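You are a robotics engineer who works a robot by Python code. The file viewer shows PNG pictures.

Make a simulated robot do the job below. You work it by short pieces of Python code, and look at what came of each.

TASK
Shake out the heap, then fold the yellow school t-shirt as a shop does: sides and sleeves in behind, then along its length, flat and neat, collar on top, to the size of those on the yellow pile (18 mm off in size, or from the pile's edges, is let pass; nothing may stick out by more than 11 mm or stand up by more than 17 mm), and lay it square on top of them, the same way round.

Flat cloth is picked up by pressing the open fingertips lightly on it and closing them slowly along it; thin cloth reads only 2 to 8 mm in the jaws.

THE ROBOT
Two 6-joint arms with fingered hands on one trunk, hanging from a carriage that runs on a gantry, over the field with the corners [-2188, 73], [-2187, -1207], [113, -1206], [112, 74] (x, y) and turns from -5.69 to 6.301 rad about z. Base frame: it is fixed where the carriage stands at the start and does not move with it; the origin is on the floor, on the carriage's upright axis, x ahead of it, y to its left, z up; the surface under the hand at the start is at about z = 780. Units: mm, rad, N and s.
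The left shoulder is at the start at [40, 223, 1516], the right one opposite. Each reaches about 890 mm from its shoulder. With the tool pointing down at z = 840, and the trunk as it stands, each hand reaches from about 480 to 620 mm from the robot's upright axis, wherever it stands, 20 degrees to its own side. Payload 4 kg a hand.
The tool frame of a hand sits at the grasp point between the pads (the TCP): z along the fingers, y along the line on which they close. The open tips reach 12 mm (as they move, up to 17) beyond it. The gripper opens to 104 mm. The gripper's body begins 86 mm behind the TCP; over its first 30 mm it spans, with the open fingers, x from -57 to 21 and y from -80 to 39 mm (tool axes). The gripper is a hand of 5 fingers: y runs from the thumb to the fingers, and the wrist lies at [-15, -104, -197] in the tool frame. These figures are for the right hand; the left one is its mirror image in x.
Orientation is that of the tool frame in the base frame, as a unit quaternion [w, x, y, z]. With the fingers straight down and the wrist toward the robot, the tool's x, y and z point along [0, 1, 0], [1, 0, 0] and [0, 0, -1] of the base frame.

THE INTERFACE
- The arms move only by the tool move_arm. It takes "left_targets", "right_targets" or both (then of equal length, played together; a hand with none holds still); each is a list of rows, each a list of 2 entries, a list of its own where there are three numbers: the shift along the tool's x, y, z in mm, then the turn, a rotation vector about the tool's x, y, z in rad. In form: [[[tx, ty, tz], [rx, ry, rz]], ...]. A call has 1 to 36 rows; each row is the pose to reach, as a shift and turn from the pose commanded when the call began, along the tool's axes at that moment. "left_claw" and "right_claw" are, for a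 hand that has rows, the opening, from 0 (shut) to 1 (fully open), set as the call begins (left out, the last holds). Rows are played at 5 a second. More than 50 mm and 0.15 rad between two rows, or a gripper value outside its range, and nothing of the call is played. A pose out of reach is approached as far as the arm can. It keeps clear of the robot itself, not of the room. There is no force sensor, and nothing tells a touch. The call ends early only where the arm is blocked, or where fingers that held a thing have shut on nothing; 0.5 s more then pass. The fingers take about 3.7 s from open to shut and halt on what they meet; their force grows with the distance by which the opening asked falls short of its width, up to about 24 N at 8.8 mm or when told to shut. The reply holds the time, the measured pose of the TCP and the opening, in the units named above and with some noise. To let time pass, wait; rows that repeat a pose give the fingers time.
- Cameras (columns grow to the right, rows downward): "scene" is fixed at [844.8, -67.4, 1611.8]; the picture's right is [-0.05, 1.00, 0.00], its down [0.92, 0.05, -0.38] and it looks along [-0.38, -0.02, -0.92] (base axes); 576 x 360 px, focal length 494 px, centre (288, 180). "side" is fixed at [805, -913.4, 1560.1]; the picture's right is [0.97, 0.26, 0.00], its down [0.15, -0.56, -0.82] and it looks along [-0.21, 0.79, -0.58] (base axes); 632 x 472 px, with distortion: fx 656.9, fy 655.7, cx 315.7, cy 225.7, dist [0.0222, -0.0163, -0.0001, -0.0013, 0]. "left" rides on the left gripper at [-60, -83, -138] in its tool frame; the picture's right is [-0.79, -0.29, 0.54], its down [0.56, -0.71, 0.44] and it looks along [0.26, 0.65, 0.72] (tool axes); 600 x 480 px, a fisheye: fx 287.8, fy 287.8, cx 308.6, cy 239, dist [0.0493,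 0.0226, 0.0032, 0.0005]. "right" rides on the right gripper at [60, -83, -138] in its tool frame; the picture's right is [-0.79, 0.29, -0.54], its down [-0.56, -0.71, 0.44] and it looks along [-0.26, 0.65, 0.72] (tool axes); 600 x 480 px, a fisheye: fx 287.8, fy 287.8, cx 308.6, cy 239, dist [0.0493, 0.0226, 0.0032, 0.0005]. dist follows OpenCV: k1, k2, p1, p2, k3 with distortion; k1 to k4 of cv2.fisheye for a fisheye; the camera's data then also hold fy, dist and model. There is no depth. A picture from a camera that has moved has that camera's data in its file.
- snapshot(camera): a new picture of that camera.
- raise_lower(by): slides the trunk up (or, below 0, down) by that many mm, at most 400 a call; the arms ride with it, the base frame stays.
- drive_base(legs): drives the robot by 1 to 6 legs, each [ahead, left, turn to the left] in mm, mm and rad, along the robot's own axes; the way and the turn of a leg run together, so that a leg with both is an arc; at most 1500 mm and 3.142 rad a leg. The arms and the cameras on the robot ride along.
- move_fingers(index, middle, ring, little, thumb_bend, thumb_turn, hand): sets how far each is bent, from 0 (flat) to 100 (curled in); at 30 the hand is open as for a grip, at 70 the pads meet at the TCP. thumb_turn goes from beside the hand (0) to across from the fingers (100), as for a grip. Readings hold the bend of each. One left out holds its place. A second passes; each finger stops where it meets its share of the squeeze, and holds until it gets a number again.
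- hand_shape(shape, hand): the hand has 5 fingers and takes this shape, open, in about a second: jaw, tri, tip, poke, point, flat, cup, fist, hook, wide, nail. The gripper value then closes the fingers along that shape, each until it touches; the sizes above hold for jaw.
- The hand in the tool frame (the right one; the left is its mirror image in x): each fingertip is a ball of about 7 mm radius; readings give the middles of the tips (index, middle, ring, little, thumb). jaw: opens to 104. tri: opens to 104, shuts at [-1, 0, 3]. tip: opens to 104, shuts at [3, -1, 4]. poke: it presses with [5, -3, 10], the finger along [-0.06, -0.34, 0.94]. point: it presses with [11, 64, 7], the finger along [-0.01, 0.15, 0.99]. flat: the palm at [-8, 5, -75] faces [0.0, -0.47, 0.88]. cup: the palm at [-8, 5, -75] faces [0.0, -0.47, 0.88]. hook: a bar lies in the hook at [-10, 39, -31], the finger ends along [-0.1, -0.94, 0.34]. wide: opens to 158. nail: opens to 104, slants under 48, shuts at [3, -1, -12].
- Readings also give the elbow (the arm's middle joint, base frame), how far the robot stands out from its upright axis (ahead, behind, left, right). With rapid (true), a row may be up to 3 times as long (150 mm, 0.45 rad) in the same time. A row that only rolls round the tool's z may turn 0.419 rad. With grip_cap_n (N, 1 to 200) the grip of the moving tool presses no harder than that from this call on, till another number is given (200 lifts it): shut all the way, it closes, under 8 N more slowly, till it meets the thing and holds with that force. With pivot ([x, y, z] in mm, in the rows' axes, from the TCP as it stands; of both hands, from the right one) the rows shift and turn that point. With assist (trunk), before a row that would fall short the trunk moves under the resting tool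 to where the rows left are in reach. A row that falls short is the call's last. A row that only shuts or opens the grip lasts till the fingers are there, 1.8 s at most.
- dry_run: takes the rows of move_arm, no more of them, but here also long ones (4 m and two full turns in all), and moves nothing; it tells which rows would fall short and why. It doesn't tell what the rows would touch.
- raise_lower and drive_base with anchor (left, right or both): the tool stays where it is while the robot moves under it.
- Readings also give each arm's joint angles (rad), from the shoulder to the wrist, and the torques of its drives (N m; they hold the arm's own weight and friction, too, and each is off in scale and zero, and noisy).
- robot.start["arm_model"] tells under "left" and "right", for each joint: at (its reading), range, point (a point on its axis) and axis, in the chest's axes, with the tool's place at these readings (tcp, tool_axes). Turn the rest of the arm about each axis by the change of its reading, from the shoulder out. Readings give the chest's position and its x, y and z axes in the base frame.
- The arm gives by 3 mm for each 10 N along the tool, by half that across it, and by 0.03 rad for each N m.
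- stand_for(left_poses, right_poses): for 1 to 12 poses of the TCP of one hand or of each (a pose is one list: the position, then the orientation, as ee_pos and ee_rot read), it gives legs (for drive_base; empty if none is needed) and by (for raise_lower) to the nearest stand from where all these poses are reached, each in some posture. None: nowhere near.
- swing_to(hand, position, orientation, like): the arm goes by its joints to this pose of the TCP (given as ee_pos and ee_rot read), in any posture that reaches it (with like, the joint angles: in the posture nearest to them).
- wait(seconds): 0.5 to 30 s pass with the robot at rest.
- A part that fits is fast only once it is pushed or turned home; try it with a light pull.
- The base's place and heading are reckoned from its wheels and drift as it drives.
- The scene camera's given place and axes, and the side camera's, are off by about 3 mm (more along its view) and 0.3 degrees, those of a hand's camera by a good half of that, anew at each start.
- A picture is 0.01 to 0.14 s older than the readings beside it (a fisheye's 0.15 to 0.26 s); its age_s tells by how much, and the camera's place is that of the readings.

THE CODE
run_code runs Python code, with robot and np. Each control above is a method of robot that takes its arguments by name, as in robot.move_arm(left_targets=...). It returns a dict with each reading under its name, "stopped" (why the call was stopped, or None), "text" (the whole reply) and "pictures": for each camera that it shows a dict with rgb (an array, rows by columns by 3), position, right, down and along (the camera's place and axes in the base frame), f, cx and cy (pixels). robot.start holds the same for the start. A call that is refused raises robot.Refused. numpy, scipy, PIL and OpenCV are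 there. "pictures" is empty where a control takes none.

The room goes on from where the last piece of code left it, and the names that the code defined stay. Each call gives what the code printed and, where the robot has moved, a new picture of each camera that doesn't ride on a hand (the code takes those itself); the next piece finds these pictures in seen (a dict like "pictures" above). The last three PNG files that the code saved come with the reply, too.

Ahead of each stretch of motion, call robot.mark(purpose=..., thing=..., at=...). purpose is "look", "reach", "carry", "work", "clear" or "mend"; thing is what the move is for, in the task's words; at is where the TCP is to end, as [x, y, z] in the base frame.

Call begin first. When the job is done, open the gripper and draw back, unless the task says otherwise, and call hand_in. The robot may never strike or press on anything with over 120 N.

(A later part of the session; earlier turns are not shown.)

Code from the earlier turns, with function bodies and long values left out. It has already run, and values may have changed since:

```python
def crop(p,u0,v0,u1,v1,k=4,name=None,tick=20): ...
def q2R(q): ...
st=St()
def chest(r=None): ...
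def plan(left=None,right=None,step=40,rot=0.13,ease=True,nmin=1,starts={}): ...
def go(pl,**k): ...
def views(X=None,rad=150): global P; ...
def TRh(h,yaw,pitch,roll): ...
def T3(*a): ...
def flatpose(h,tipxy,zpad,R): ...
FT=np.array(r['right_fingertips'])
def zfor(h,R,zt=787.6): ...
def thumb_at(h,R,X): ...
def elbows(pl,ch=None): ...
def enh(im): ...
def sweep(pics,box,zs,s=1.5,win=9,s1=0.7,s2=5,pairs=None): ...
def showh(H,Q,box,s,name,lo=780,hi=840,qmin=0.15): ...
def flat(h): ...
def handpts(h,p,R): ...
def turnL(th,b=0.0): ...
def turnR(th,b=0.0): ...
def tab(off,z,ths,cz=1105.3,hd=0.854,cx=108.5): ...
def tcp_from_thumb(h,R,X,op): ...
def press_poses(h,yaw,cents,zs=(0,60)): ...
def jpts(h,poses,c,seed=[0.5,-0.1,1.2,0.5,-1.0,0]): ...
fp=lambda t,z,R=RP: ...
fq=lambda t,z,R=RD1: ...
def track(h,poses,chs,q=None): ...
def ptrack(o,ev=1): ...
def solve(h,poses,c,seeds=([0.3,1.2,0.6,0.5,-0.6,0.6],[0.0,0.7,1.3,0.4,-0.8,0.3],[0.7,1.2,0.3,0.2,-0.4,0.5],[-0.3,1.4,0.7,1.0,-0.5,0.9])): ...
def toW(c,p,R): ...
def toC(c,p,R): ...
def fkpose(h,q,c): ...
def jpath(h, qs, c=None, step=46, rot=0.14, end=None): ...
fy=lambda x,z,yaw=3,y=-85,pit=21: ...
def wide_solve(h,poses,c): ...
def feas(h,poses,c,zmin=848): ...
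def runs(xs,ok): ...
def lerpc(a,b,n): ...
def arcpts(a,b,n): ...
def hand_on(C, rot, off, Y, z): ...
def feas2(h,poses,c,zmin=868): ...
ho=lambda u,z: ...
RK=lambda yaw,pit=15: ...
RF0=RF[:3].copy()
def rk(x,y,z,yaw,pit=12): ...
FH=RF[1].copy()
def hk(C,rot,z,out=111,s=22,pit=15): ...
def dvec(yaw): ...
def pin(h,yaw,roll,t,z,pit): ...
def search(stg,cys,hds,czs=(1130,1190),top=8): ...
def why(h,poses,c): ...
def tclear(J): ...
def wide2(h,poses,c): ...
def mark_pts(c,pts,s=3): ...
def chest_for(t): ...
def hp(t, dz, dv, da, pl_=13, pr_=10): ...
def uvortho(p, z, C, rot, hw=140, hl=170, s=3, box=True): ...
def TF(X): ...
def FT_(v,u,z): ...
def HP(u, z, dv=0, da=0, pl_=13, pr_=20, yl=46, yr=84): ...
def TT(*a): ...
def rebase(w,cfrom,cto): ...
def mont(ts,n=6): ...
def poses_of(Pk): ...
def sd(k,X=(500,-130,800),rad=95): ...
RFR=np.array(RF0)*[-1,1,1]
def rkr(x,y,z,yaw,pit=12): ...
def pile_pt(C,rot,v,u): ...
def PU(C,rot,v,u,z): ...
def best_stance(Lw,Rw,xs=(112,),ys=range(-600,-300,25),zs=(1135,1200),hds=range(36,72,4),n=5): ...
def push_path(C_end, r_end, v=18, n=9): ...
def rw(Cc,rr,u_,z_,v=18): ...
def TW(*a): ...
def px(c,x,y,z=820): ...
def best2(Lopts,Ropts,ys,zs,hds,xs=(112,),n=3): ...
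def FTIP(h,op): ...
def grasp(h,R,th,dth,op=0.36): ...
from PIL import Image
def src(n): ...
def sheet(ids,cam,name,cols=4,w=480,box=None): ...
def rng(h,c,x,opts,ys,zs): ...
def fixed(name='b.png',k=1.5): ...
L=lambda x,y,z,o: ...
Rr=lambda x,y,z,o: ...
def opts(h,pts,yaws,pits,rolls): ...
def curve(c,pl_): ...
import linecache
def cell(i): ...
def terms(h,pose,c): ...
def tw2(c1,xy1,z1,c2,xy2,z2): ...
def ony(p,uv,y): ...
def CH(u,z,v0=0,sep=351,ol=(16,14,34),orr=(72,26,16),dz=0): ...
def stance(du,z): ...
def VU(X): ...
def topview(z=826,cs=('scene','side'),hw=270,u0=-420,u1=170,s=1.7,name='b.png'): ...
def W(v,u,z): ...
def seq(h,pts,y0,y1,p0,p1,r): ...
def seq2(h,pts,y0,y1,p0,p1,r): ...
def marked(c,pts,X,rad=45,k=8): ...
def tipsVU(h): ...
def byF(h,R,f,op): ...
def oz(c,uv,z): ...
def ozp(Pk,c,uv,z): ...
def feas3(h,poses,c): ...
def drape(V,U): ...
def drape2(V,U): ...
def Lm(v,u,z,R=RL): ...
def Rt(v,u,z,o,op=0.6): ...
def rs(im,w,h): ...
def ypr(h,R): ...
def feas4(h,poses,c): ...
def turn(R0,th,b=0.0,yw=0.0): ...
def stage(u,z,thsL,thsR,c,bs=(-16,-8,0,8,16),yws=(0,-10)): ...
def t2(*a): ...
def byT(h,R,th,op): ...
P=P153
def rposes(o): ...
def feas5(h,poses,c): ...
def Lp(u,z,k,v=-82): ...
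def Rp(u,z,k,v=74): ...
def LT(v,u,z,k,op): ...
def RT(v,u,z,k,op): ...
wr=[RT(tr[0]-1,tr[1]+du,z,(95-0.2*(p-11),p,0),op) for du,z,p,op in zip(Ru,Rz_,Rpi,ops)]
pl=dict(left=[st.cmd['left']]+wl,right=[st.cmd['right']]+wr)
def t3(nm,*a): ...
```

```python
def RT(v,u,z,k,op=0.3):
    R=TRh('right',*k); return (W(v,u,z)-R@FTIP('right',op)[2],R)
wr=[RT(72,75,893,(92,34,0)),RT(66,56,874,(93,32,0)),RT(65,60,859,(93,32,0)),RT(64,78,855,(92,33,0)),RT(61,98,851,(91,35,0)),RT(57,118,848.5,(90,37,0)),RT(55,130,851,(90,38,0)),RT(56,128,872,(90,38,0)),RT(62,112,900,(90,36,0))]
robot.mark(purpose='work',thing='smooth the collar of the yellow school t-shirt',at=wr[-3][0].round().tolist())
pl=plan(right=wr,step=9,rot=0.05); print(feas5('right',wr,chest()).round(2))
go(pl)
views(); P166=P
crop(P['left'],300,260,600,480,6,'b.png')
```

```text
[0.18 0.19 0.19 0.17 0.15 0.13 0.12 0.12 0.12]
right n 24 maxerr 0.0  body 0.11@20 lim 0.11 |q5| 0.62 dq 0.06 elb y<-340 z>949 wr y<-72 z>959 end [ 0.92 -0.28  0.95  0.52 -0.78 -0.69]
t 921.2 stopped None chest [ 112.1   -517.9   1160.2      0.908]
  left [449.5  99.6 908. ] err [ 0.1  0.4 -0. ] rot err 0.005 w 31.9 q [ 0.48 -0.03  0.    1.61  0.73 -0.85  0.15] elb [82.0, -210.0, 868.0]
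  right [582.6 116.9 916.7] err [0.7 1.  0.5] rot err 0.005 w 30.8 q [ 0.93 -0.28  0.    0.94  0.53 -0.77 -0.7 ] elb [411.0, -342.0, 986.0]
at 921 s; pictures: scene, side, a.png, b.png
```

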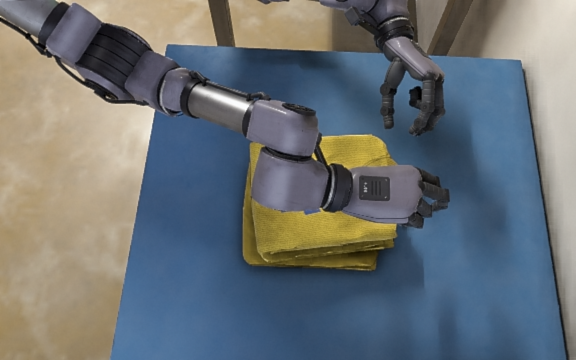

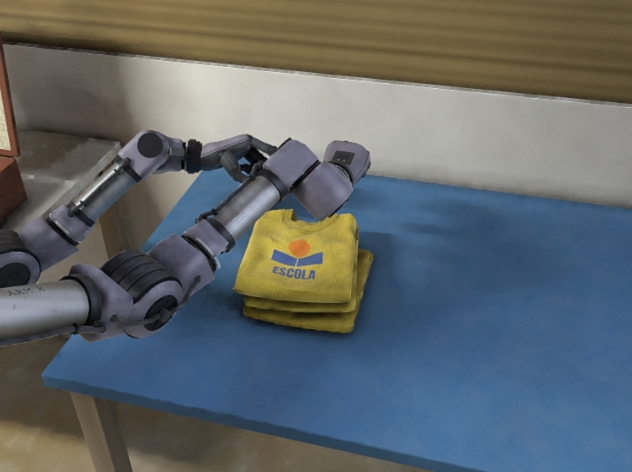

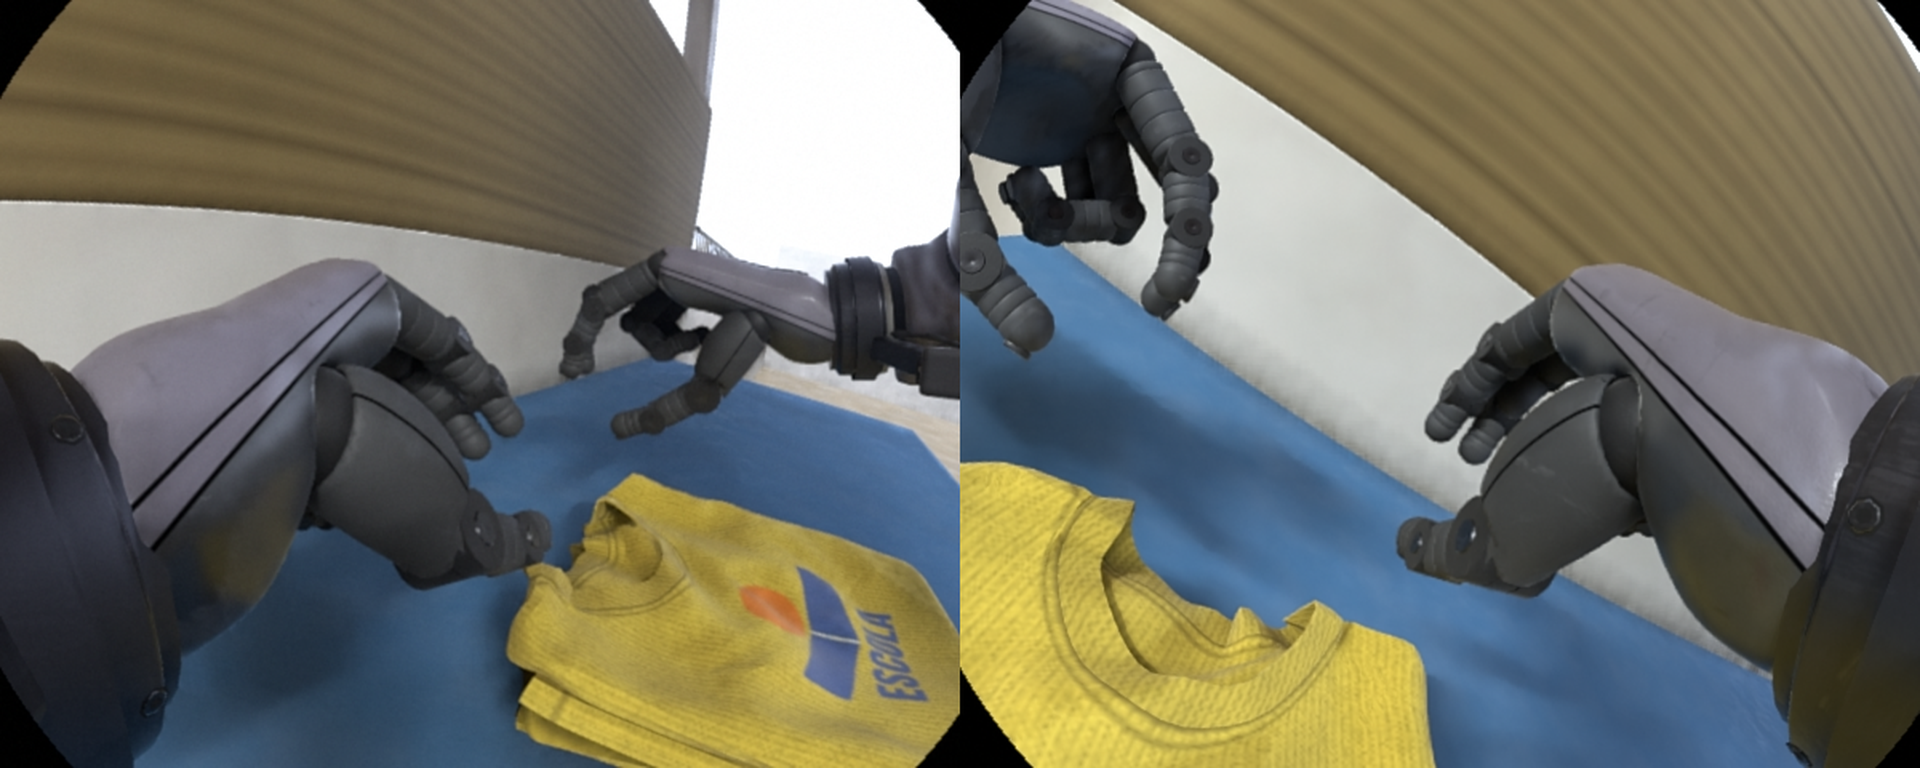

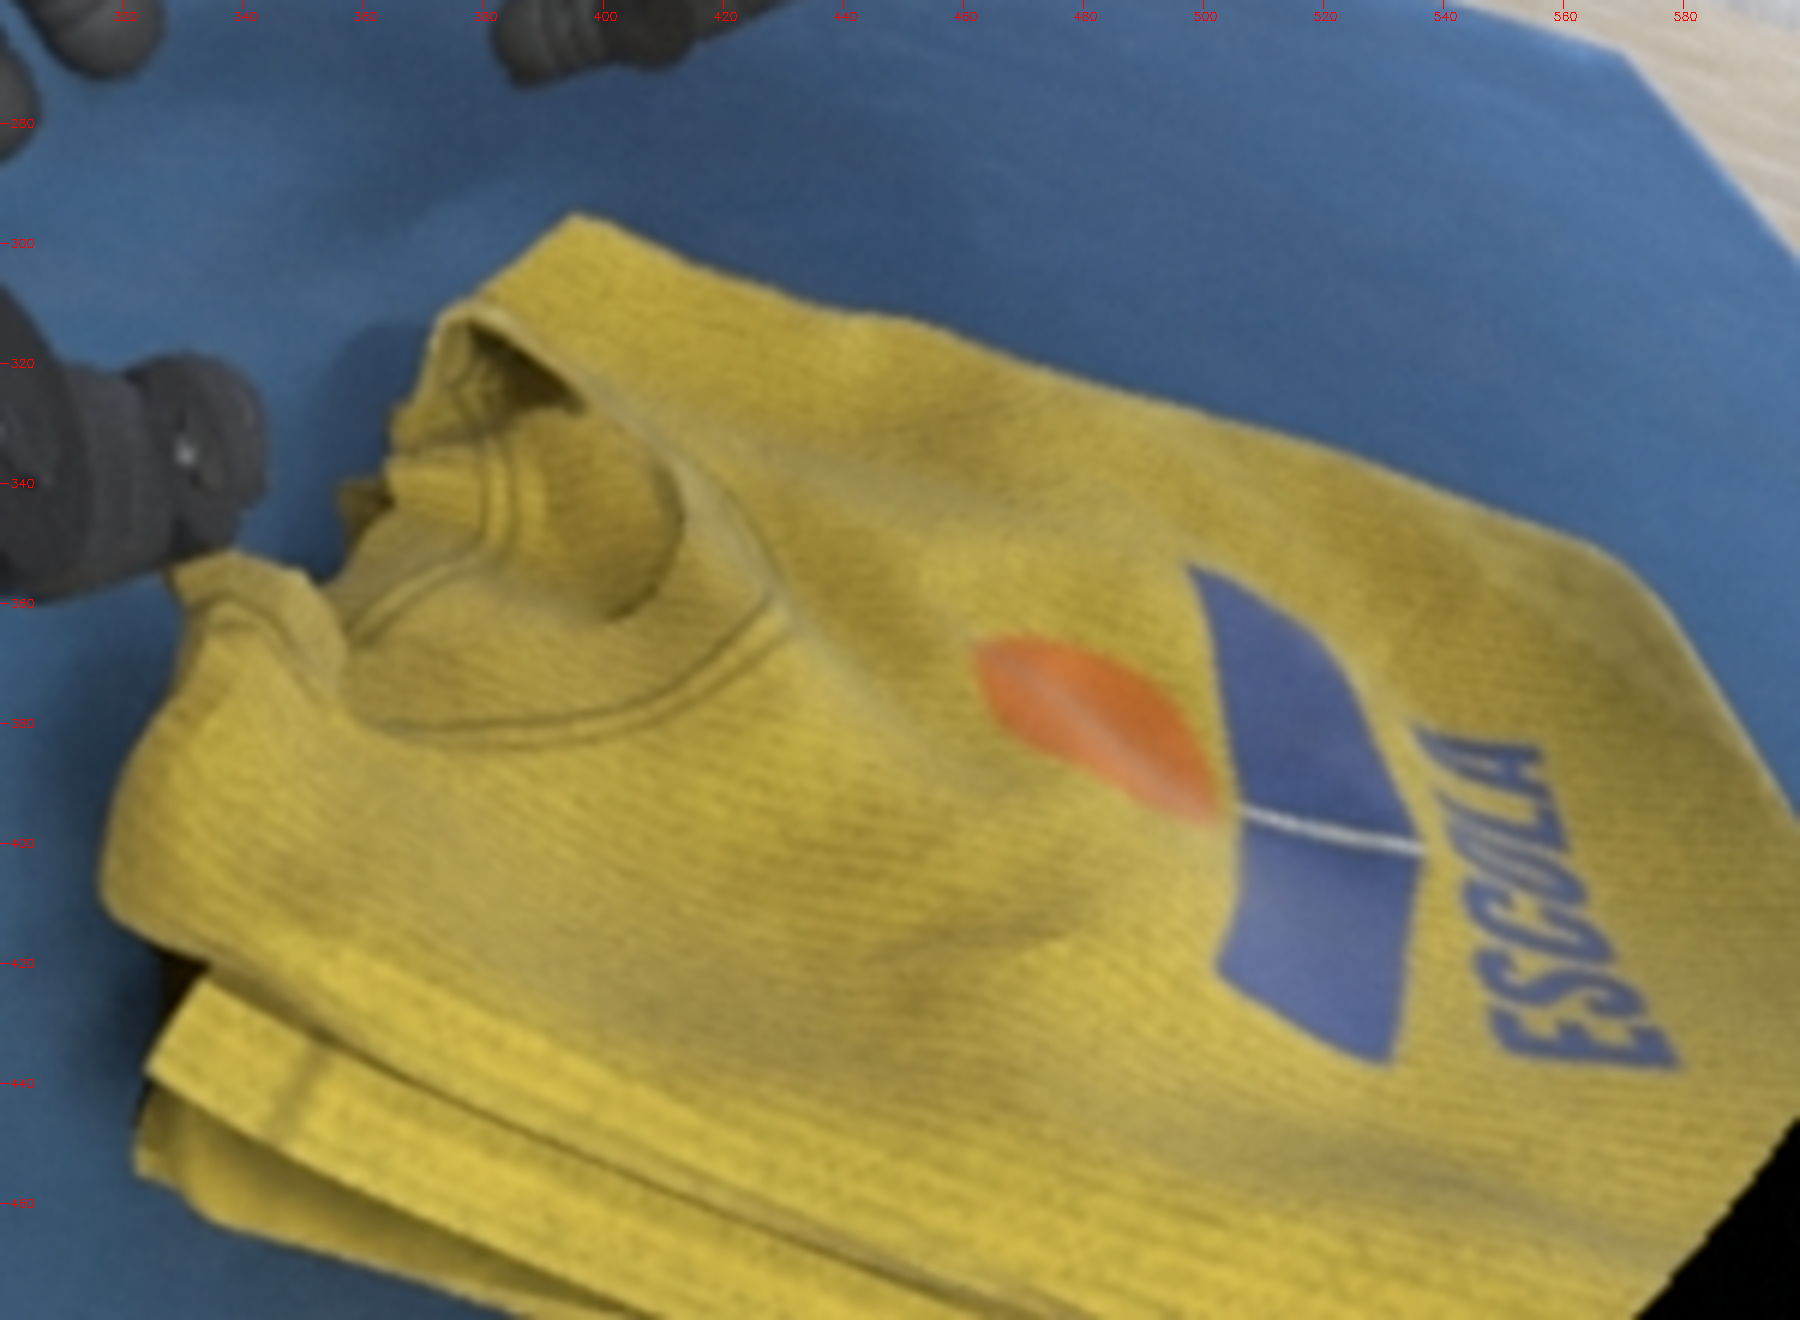

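```python
t3('far corner',('left',395,295),('right',286,405))
t3('far peak',('left',377,311),('right',221,376))
t3('near peak',('left',328,355),('right',108,313))
ks=sorted(int(k[4:]) for k in linecache.cache if k.startswith('code') and k[4:].isdigit())
use=[i for i in ks[:-1] if ('rk(' in cell(i) or 'hk(' in cell(i) or 'rkr(' in cell(i)) and ('go(' in cell(i) or 'drive(' in cell(i))]
print(use)
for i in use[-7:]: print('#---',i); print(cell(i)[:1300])
print(RF0,RFR,FT,FH)
```

```text
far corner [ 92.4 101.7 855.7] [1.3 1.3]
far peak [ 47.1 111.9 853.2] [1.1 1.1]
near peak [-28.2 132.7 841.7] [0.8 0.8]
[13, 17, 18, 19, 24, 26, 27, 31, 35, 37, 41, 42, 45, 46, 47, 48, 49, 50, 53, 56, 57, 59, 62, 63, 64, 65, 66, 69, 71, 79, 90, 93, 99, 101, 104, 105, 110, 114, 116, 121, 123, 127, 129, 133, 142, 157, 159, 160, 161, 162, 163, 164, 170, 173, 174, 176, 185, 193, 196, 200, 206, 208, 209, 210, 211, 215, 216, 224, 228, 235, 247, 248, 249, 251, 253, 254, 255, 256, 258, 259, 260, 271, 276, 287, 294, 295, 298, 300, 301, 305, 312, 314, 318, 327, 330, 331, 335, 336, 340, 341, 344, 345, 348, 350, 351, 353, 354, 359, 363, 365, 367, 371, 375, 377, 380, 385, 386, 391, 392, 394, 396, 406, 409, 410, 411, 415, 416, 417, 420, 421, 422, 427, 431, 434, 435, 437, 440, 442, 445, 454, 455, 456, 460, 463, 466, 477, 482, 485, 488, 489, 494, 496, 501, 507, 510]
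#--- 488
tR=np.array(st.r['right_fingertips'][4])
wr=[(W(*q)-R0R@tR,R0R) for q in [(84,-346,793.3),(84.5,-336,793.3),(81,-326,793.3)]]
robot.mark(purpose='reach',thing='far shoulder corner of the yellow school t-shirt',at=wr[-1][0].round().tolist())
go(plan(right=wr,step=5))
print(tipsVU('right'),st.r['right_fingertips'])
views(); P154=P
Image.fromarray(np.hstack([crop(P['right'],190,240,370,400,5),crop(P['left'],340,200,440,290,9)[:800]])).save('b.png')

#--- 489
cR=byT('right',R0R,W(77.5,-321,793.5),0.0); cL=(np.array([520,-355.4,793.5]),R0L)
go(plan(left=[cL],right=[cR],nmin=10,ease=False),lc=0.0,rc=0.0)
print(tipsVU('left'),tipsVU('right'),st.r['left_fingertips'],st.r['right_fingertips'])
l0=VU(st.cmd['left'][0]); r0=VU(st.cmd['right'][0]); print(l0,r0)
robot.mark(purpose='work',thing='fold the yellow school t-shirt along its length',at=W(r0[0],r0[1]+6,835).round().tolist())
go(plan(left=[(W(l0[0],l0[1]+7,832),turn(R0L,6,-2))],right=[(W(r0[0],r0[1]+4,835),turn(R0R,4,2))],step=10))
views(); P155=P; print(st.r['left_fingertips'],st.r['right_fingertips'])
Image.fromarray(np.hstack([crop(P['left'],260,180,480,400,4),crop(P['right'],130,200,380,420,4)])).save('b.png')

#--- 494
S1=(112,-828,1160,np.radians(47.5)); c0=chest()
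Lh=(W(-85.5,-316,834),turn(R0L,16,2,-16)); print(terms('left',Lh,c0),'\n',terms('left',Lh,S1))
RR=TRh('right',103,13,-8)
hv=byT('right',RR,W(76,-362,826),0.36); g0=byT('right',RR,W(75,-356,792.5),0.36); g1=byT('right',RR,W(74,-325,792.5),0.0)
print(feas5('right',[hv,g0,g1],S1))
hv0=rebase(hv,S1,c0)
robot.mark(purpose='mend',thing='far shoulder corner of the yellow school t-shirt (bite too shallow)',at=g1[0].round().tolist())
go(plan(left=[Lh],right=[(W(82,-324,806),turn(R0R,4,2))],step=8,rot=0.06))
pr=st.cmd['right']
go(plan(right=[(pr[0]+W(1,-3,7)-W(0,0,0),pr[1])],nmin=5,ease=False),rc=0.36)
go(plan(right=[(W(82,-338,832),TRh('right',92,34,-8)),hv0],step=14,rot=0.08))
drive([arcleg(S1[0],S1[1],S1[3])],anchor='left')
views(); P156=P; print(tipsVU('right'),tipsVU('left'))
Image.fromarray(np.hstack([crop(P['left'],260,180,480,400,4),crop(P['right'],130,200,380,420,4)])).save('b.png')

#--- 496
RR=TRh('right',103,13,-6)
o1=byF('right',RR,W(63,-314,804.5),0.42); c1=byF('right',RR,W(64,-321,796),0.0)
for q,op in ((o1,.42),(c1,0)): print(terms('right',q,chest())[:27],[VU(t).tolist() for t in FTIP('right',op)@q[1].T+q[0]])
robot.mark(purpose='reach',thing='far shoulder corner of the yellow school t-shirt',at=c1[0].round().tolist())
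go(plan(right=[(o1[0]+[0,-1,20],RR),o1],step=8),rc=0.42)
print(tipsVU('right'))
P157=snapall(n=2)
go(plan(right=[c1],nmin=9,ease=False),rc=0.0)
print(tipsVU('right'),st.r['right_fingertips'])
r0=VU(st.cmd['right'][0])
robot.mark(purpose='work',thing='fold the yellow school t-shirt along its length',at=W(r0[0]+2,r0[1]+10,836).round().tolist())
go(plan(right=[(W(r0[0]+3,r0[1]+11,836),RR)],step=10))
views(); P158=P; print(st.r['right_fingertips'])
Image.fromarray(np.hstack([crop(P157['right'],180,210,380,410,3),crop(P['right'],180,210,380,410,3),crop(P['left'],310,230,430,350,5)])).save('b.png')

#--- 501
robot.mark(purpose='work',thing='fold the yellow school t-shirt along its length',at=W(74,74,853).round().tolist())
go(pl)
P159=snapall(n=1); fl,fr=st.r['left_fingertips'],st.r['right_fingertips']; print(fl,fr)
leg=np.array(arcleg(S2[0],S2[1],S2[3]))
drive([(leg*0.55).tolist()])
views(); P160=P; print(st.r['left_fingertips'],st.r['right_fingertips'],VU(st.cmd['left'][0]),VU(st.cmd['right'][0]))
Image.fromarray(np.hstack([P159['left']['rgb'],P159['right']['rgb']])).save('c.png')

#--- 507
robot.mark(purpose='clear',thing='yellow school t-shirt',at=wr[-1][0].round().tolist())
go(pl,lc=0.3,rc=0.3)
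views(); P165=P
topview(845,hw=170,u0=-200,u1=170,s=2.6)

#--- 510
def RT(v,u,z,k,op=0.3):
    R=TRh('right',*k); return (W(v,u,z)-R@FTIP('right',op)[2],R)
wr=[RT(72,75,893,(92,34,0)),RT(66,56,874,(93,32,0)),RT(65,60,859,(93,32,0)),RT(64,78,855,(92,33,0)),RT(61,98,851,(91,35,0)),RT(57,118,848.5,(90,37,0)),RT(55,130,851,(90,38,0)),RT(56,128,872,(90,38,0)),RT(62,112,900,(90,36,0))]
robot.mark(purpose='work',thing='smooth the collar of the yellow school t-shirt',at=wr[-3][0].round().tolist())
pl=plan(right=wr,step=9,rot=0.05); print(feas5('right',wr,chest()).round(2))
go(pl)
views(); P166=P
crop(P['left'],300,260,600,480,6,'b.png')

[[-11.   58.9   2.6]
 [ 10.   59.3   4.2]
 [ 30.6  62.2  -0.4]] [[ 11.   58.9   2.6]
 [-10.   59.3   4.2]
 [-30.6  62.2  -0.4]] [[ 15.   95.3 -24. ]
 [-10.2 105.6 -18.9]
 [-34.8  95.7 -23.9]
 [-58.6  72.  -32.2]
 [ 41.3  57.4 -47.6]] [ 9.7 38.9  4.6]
at 921 s; pictures: none, as the robot has not moved
```

```python
c=chest()
for yaw in (75,88,101):
    for tip in [(50,5),(35,5),(60,-10)]:
        R=TRh('right',yaw,21,2); p,_,Wf=flatpose('right',W(tip[0],tip[1],0)[:2],52,R)
        print(yaw,tip,terms('right',(p,R),c),'| up',terms('right',(p+[0,0,50],R),c)[:26],[VU(t).round().astype(int).tolist() for t in Wf],'palm',VU(p+R@[-8,5,-75]).round())
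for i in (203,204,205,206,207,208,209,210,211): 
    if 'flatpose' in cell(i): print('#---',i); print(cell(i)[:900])
```

```text
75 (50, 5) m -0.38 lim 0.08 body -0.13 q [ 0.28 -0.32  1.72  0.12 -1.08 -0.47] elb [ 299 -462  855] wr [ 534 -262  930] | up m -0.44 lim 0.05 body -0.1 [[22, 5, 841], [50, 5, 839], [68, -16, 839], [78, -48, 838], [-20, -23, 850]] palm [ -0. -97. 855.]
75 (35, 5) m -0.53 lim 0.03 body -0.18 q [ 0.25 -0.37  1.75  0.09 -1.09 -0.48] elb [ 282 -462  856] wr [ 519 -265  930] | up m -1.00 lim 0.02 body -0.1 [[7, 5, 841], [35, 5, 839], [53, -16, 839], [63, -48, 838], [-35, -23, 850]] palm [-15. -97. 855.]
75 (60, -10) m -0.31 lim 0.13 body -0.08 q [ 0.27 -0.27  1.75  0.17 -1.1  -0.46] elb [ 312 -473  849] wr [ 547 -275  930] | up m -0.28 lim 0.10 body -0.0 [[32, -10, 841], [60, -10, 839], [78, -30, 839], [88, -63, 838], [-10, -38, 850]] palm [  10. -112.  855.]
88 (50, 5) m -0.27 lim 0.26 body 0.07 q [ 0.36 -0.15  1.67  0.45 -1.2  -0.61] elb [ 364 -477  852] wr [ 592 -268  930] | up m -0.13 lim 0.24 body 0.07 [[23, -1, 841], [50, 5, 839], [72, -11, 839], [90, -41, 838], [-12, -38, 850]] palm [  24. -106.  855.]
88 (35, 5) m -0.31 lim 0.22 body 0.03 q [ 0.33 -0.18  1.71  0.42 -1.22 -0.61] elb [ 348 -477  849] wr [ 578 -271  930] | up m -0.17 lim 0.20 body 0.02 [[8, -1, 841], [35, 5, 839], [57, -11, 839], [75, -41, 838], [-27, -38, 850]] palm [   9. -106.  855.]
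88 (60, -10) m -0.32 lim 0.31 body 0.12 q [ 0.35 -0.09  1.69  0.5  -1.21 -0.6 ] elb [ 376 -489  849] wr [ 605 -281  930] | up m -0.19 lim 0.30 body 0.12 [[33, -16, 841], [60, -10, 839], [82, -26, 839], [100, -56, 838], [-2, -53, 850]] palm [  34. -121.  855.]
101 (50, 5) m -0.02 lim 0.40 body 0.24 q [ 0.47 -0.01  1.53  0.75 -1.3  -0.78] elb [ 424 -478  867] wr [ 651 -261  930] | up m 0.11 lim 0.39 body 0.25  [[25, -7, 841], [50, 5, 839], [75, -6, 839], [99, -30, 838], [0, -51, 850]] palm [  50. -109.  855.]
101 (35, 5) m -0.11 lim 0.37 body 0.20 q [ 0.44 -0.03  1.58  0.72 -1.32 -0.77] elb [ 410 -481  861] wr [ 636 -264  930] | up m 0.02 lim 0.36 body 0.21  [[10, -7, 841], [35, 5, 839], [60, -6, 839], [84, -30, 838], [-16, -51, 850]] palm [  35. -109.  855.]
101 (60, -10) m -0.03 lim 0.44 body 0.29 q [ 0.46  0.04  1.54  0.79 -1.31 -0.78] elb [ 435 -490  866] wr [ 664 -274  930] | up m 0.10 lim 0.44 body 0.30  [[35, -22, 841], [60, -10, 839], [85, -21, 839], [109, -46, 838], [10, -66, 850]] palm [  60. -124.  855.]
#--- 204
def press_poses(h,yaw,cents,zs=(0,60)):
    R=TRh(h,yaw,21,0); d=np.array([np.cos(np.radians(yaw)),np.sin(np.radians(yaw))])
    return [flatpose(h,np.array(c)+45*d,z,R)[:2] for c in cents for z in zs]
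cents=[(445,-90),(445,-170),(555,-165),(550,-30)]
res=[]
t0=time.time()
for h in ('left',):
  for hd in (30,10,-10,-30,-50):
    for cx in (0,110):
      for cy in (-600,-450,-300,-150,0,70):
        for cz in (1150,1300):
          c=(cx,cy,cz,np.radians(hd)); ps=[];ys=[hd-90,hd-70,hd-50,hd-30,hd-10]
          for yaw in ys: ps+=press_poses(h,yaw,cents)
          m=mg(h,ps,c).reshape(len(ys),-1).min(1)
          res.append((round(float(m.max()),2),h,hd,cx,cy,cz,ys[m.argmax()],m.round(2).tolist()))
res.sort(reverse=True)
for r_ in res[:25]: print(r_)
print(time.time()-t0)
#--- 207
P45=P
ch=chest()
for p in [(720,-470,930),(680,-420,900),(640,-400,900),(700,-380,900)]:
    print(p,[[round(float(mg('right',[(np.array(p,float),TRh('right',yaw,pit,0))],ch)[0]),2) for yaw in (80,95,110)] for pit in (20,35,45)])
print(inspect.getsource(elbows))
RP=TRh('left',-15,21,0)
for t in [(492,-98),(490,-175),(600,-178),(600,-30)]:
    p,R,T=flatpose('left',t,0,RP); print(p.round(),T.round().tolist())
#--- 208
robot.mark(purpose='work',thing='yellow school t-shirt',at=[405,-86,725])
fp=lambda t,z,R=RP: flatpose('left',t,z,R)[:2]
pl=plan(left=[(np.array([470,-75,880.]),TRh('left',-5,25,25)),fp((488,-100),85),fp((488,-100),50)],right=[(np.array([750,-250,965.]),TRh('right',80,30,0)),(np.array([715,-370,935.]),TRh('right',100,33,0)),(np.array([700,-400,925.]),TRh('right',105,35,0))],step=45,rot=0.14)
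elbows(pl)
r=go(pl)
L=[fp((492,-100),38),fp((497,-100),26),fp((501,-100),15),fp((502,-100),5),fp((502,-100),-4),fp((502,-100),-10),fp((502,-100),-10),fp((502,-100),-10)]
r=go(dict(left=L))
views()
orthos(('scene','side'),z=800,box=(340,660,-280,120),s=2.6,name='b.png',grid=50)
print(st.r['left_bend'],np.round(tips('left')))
at 921 s; pictures: none, as the robot has not moved
```

```python
def FP(v,u,zp,yaw=101): 
    R=TRh('right',yaw,21,2); return flatpose('right',W(v,u,0)[:2],zp,R)[:2]
robot.mark(purpose='work',thing='press the yellow school t-shirt flat and square it on the pile',at=FP(52,-30,47)[0].round().tolist())
flat('right')
print([VU(t).round().tolist() for t in np.array(st.r['right_fingertips'])@st.cmd['right'][1].T+st.cmd['right'][0]])
pl=plan(right=[FP(55,70,150,97),FP(44,-22,115),FP(42,-30,80),FP(42,-30,62)],step=22,rot=0.07)
print(min(VU(p+R@[-8,5,-75])[2] for p,R in pl['right']))
go(pl)
b0=np.array(st.r['right_fingertips'])
go(plan(right=[FP(42,-30,47)],step=5))
print(st.r['right_bend'],(np.array(st.r['right_fingertips'])-b0).round(1))
print([VU(t).round(1).tolist() for t in np.array(st.r['right_fingertips'])@q2R(st.r['right_ee_rot']).T+st.r['right_ee_pos']])
views(); P167=P; topview(845,hw=170,u0=-200,u1=170,s=2.6)
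```

```text
right flat [3.0, 2.0, 4.0, 16.0, 71.0, 6.0] [[14.9, 92.8, -19.9], [-9.7, 102.6, -15.9], [-34.9, 92.7, -18.7], [-57.4, 65.9, -28.4], [46.2, 52.8, -44.8]] 96.1
[[64.0, 194.0, 992.0], [89.0, 199.0, 994.0], [112.0, 186.0, 990.0], [130.0, 157.0, 983.0], [28.0, 154.0, 987.0]]
865.2
right n 16 maxerr 0.0  body 0.11@1 lim 0.12 |q5| 0.83 dq 0.10 elb y<-347 z>854 wr y<-93 z>940 end [ 0.39  0.05  1.68  0.79 -1.35 -0.73]
t 926.7 stopped None chest [ 112.    -517.8   1160.2      0.908]
  left [449.4  99.7 908.1] err [-0.   0.5  0.1] rot err 0.003 w 31.9 q [ 0.48 -0.03  0.    1.61  0.73 -0.85  0.15] elb [82.0, -210.0, 868.0]
  right [ 596.6 -134.9  793.3] err [ 0.4  1.6 -0.4] rot err 0.005 w 37.2 q [ 0.39  0.06  0.    1.68  0.8  -1.35 -0.73] elb [426.0, -509.0, 855.0]
right n 5 maxerr 0.0  body 0.28@4 lim 0.46 |q5| 1.32 dq 0.01 elb y<-510 z>852 wr y<-297 z>925 end [ 0.38  0.05  1.65  0.8  -1.32 -0.76]
t 928.2 stopped None chest [ 112.1   -517.7   1160.2      0.908]
  left [449.6  99.8 908.1] err [0.2 0.6 0.1] rot err 0.005 w 31.9 q [ 0.48 -0.03  0.    1.61  0.73 -0.85  0.15] elb [82.0, -210.0, 868.0]
  right [ 597.5 -135.2  780.3] err [1.3 1.3 1.6] rot err 0.007 w 37.2 q [ 0.38  0.06  0.    1.65  0.81 -1.32 -0.76] elb [424.0, -512.0, 853.0]
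[0.0, 0.0, 0.0, 6.0, 70.0, 1.0] [[ 0.   0.   0. ]
 [ 0.4  1.7 -0.8]
 [ 0.3  2.6 -0.7]
 [ 0.   0.   0. ]
 [ 0.   0.   0. ]]
[[19.2, -40.1, 837.6], [42.8, -28.0, 838.2], [68.2, -37.6, 836.2], [91.5, -66.2, 834.2], [-7.0, -86.6, 845.5]]
at 928 s; pictures: scene, side, a.png, b.png
```

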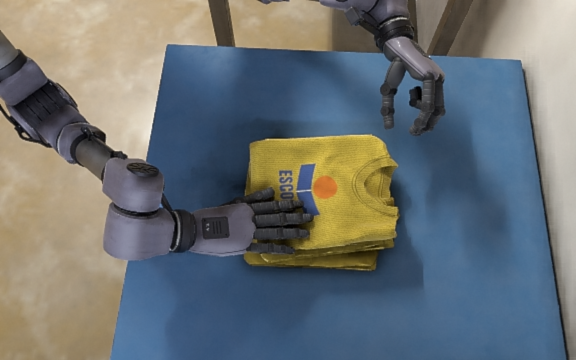

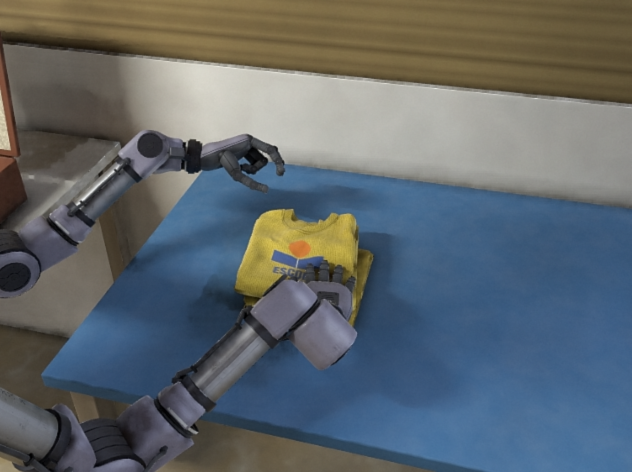

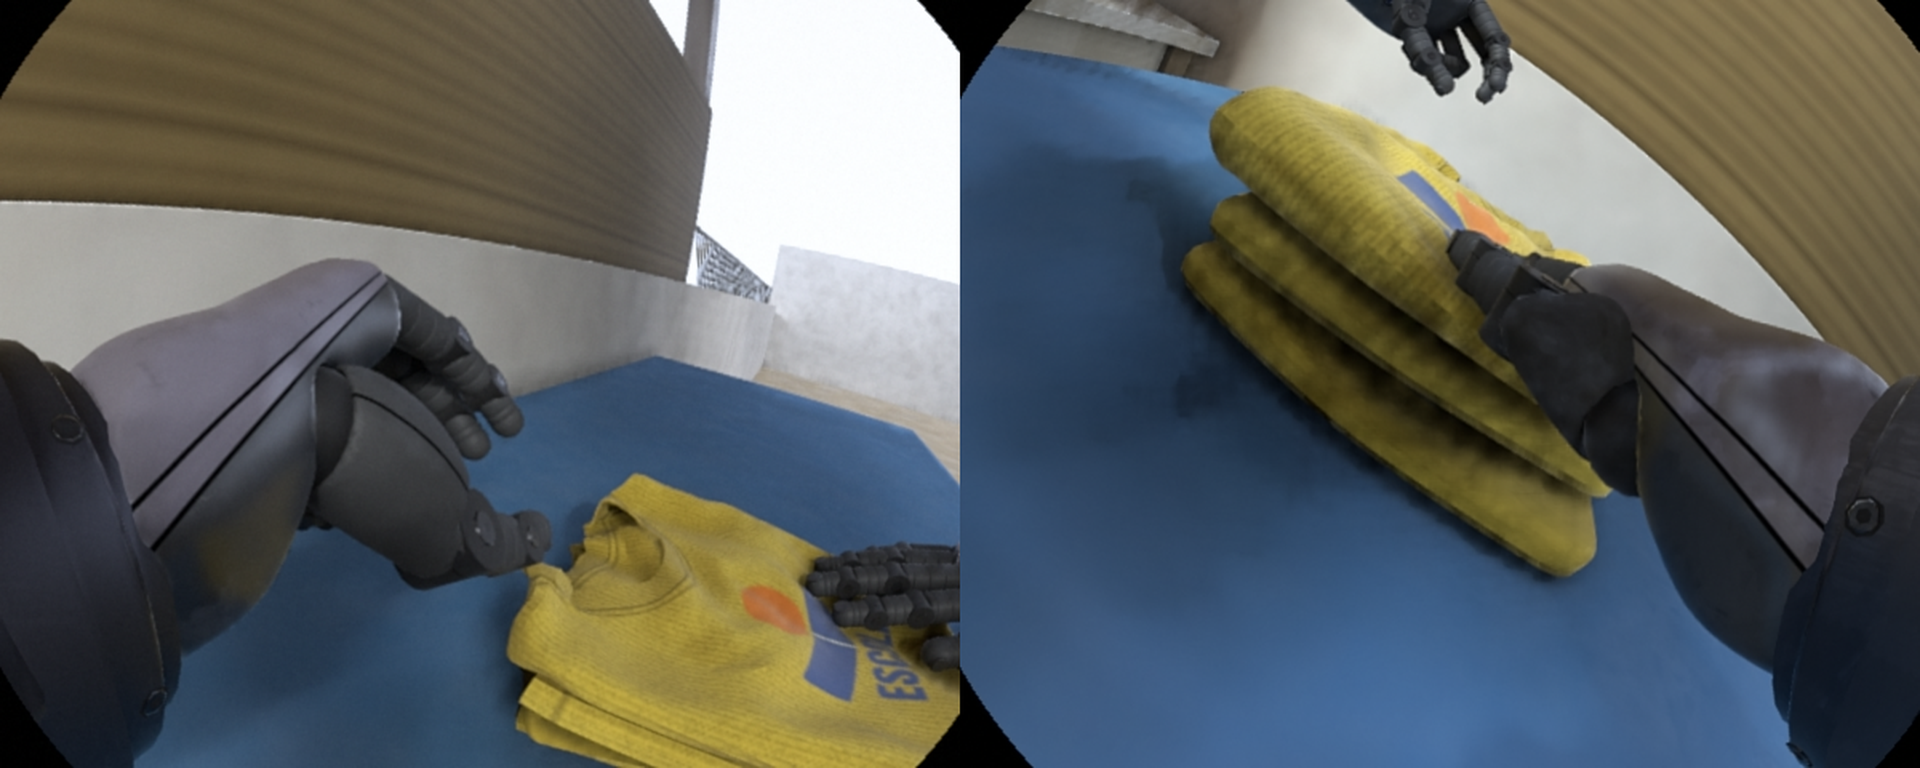

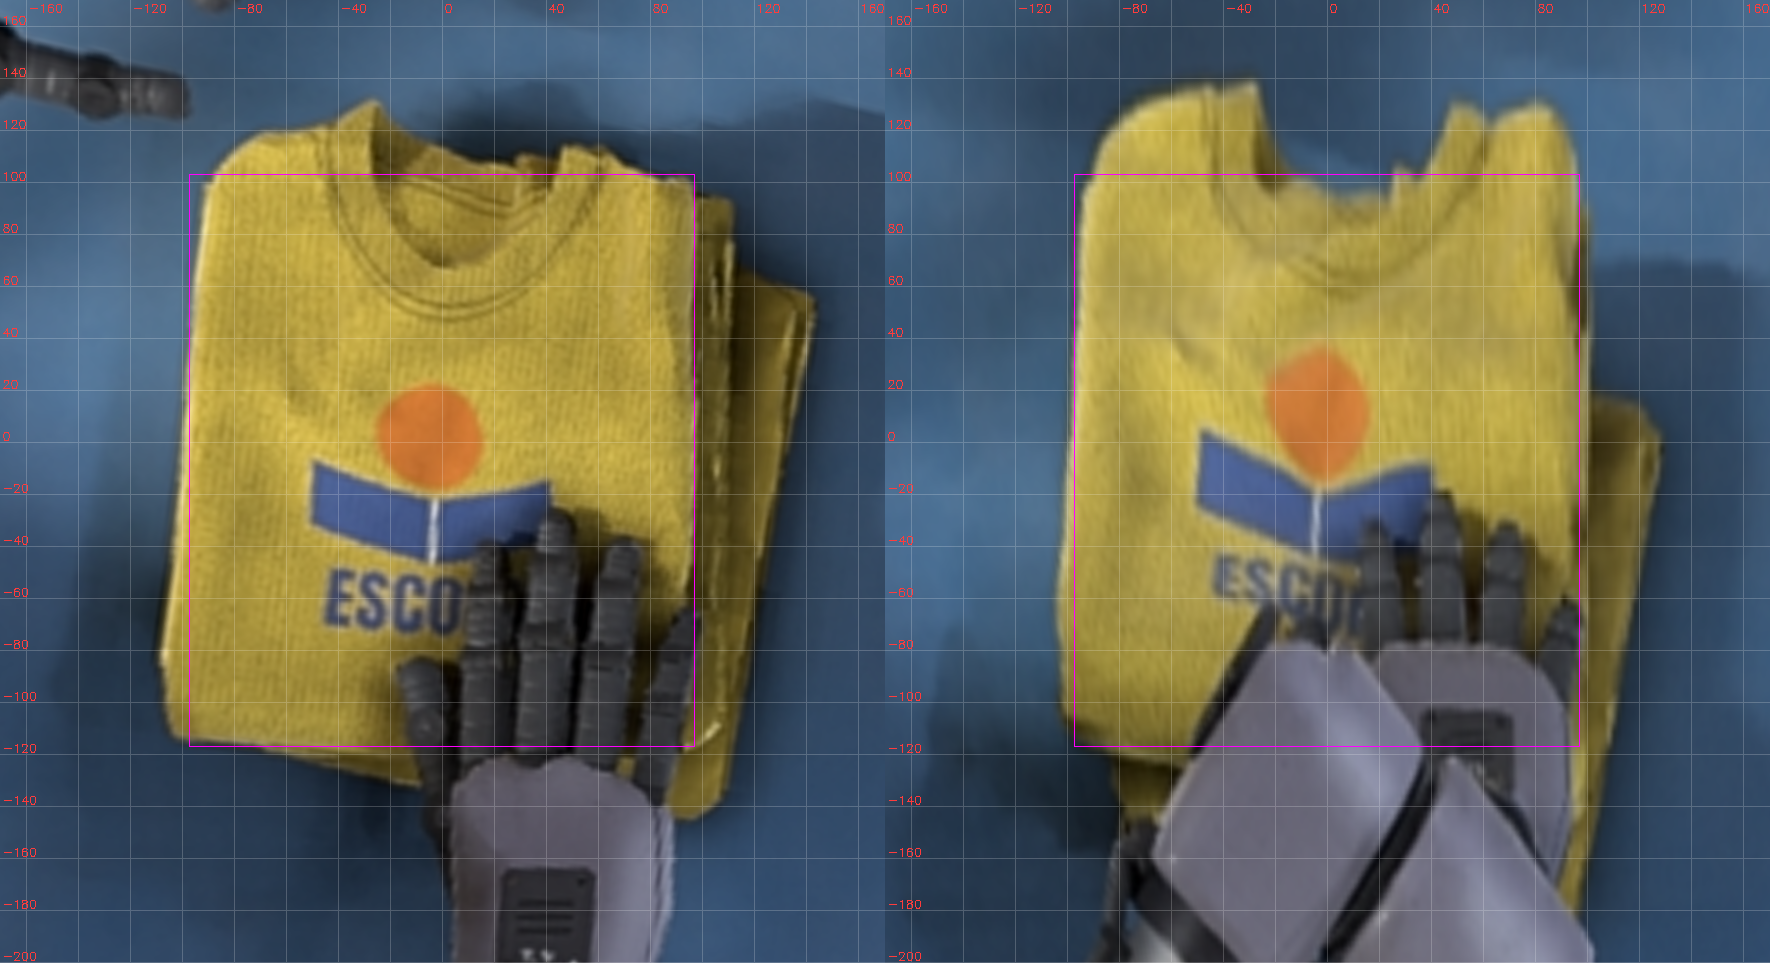

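```python
go(plan(right=[FP(51,-30,47,104.5)],step=2,rot=0.012))
print(st.r['right_bend'],[VU(t).round(1).tolist() for t in np.array(st.r['right_fingertips'])@q2R(st.r['right_ee_rot']).T+st.r['right_ee_pos']])
views(); P168=P; topview(845,hw=170,u0=-200,u1=170,s=2.6)
Image.fromarray(np.hstack([crop(P167['scene'],230,120,420,290,5),crop(P['scene'],230,120,420,290,5)])).save('c.png')
```

```text
right n 9 maxerr 0.0  body 0.28@0 lim 0.46 |q5| 1.32 dq 0.01 elb y<-508 z>853 wr y<-291 z>925 end [ 0.44  0.1   1.57  0.88 -1.34 -0.82]
t 930.3 stopped None chest [ 111.8   -517.8   1160.2      0.908]
  left [449.1  99.7 908. ] err [-0.3  0.5 -0. ] rot err 0.003 w 31.9 q [ 0.48 -0.03  0.    1.61  0.73 -0.85  0.15] elb [82.0, -210.0, 868.0]
  right [ 611.3 -133.3  779.8] err [0.6 0.9 1.1] rot err 0.005 w 37.2 q [ 0.44  0.1   0.    1.56  0.88 -1.34 -0.83] elb [445.0, -507.0, 863.0]
[0.0, 0.0, 0.0, 6.0, 70.0, 1.0] [[27.7, -41.6, 839.0], [50.9, -28.1, 837.3], [76.8, -36.2, 835.5], [101.8, -63.3, 833.6], [4.7, -89.6, 844.8]]
at 930 s; pictures: scene, side, a.png, b.png, c.png
```

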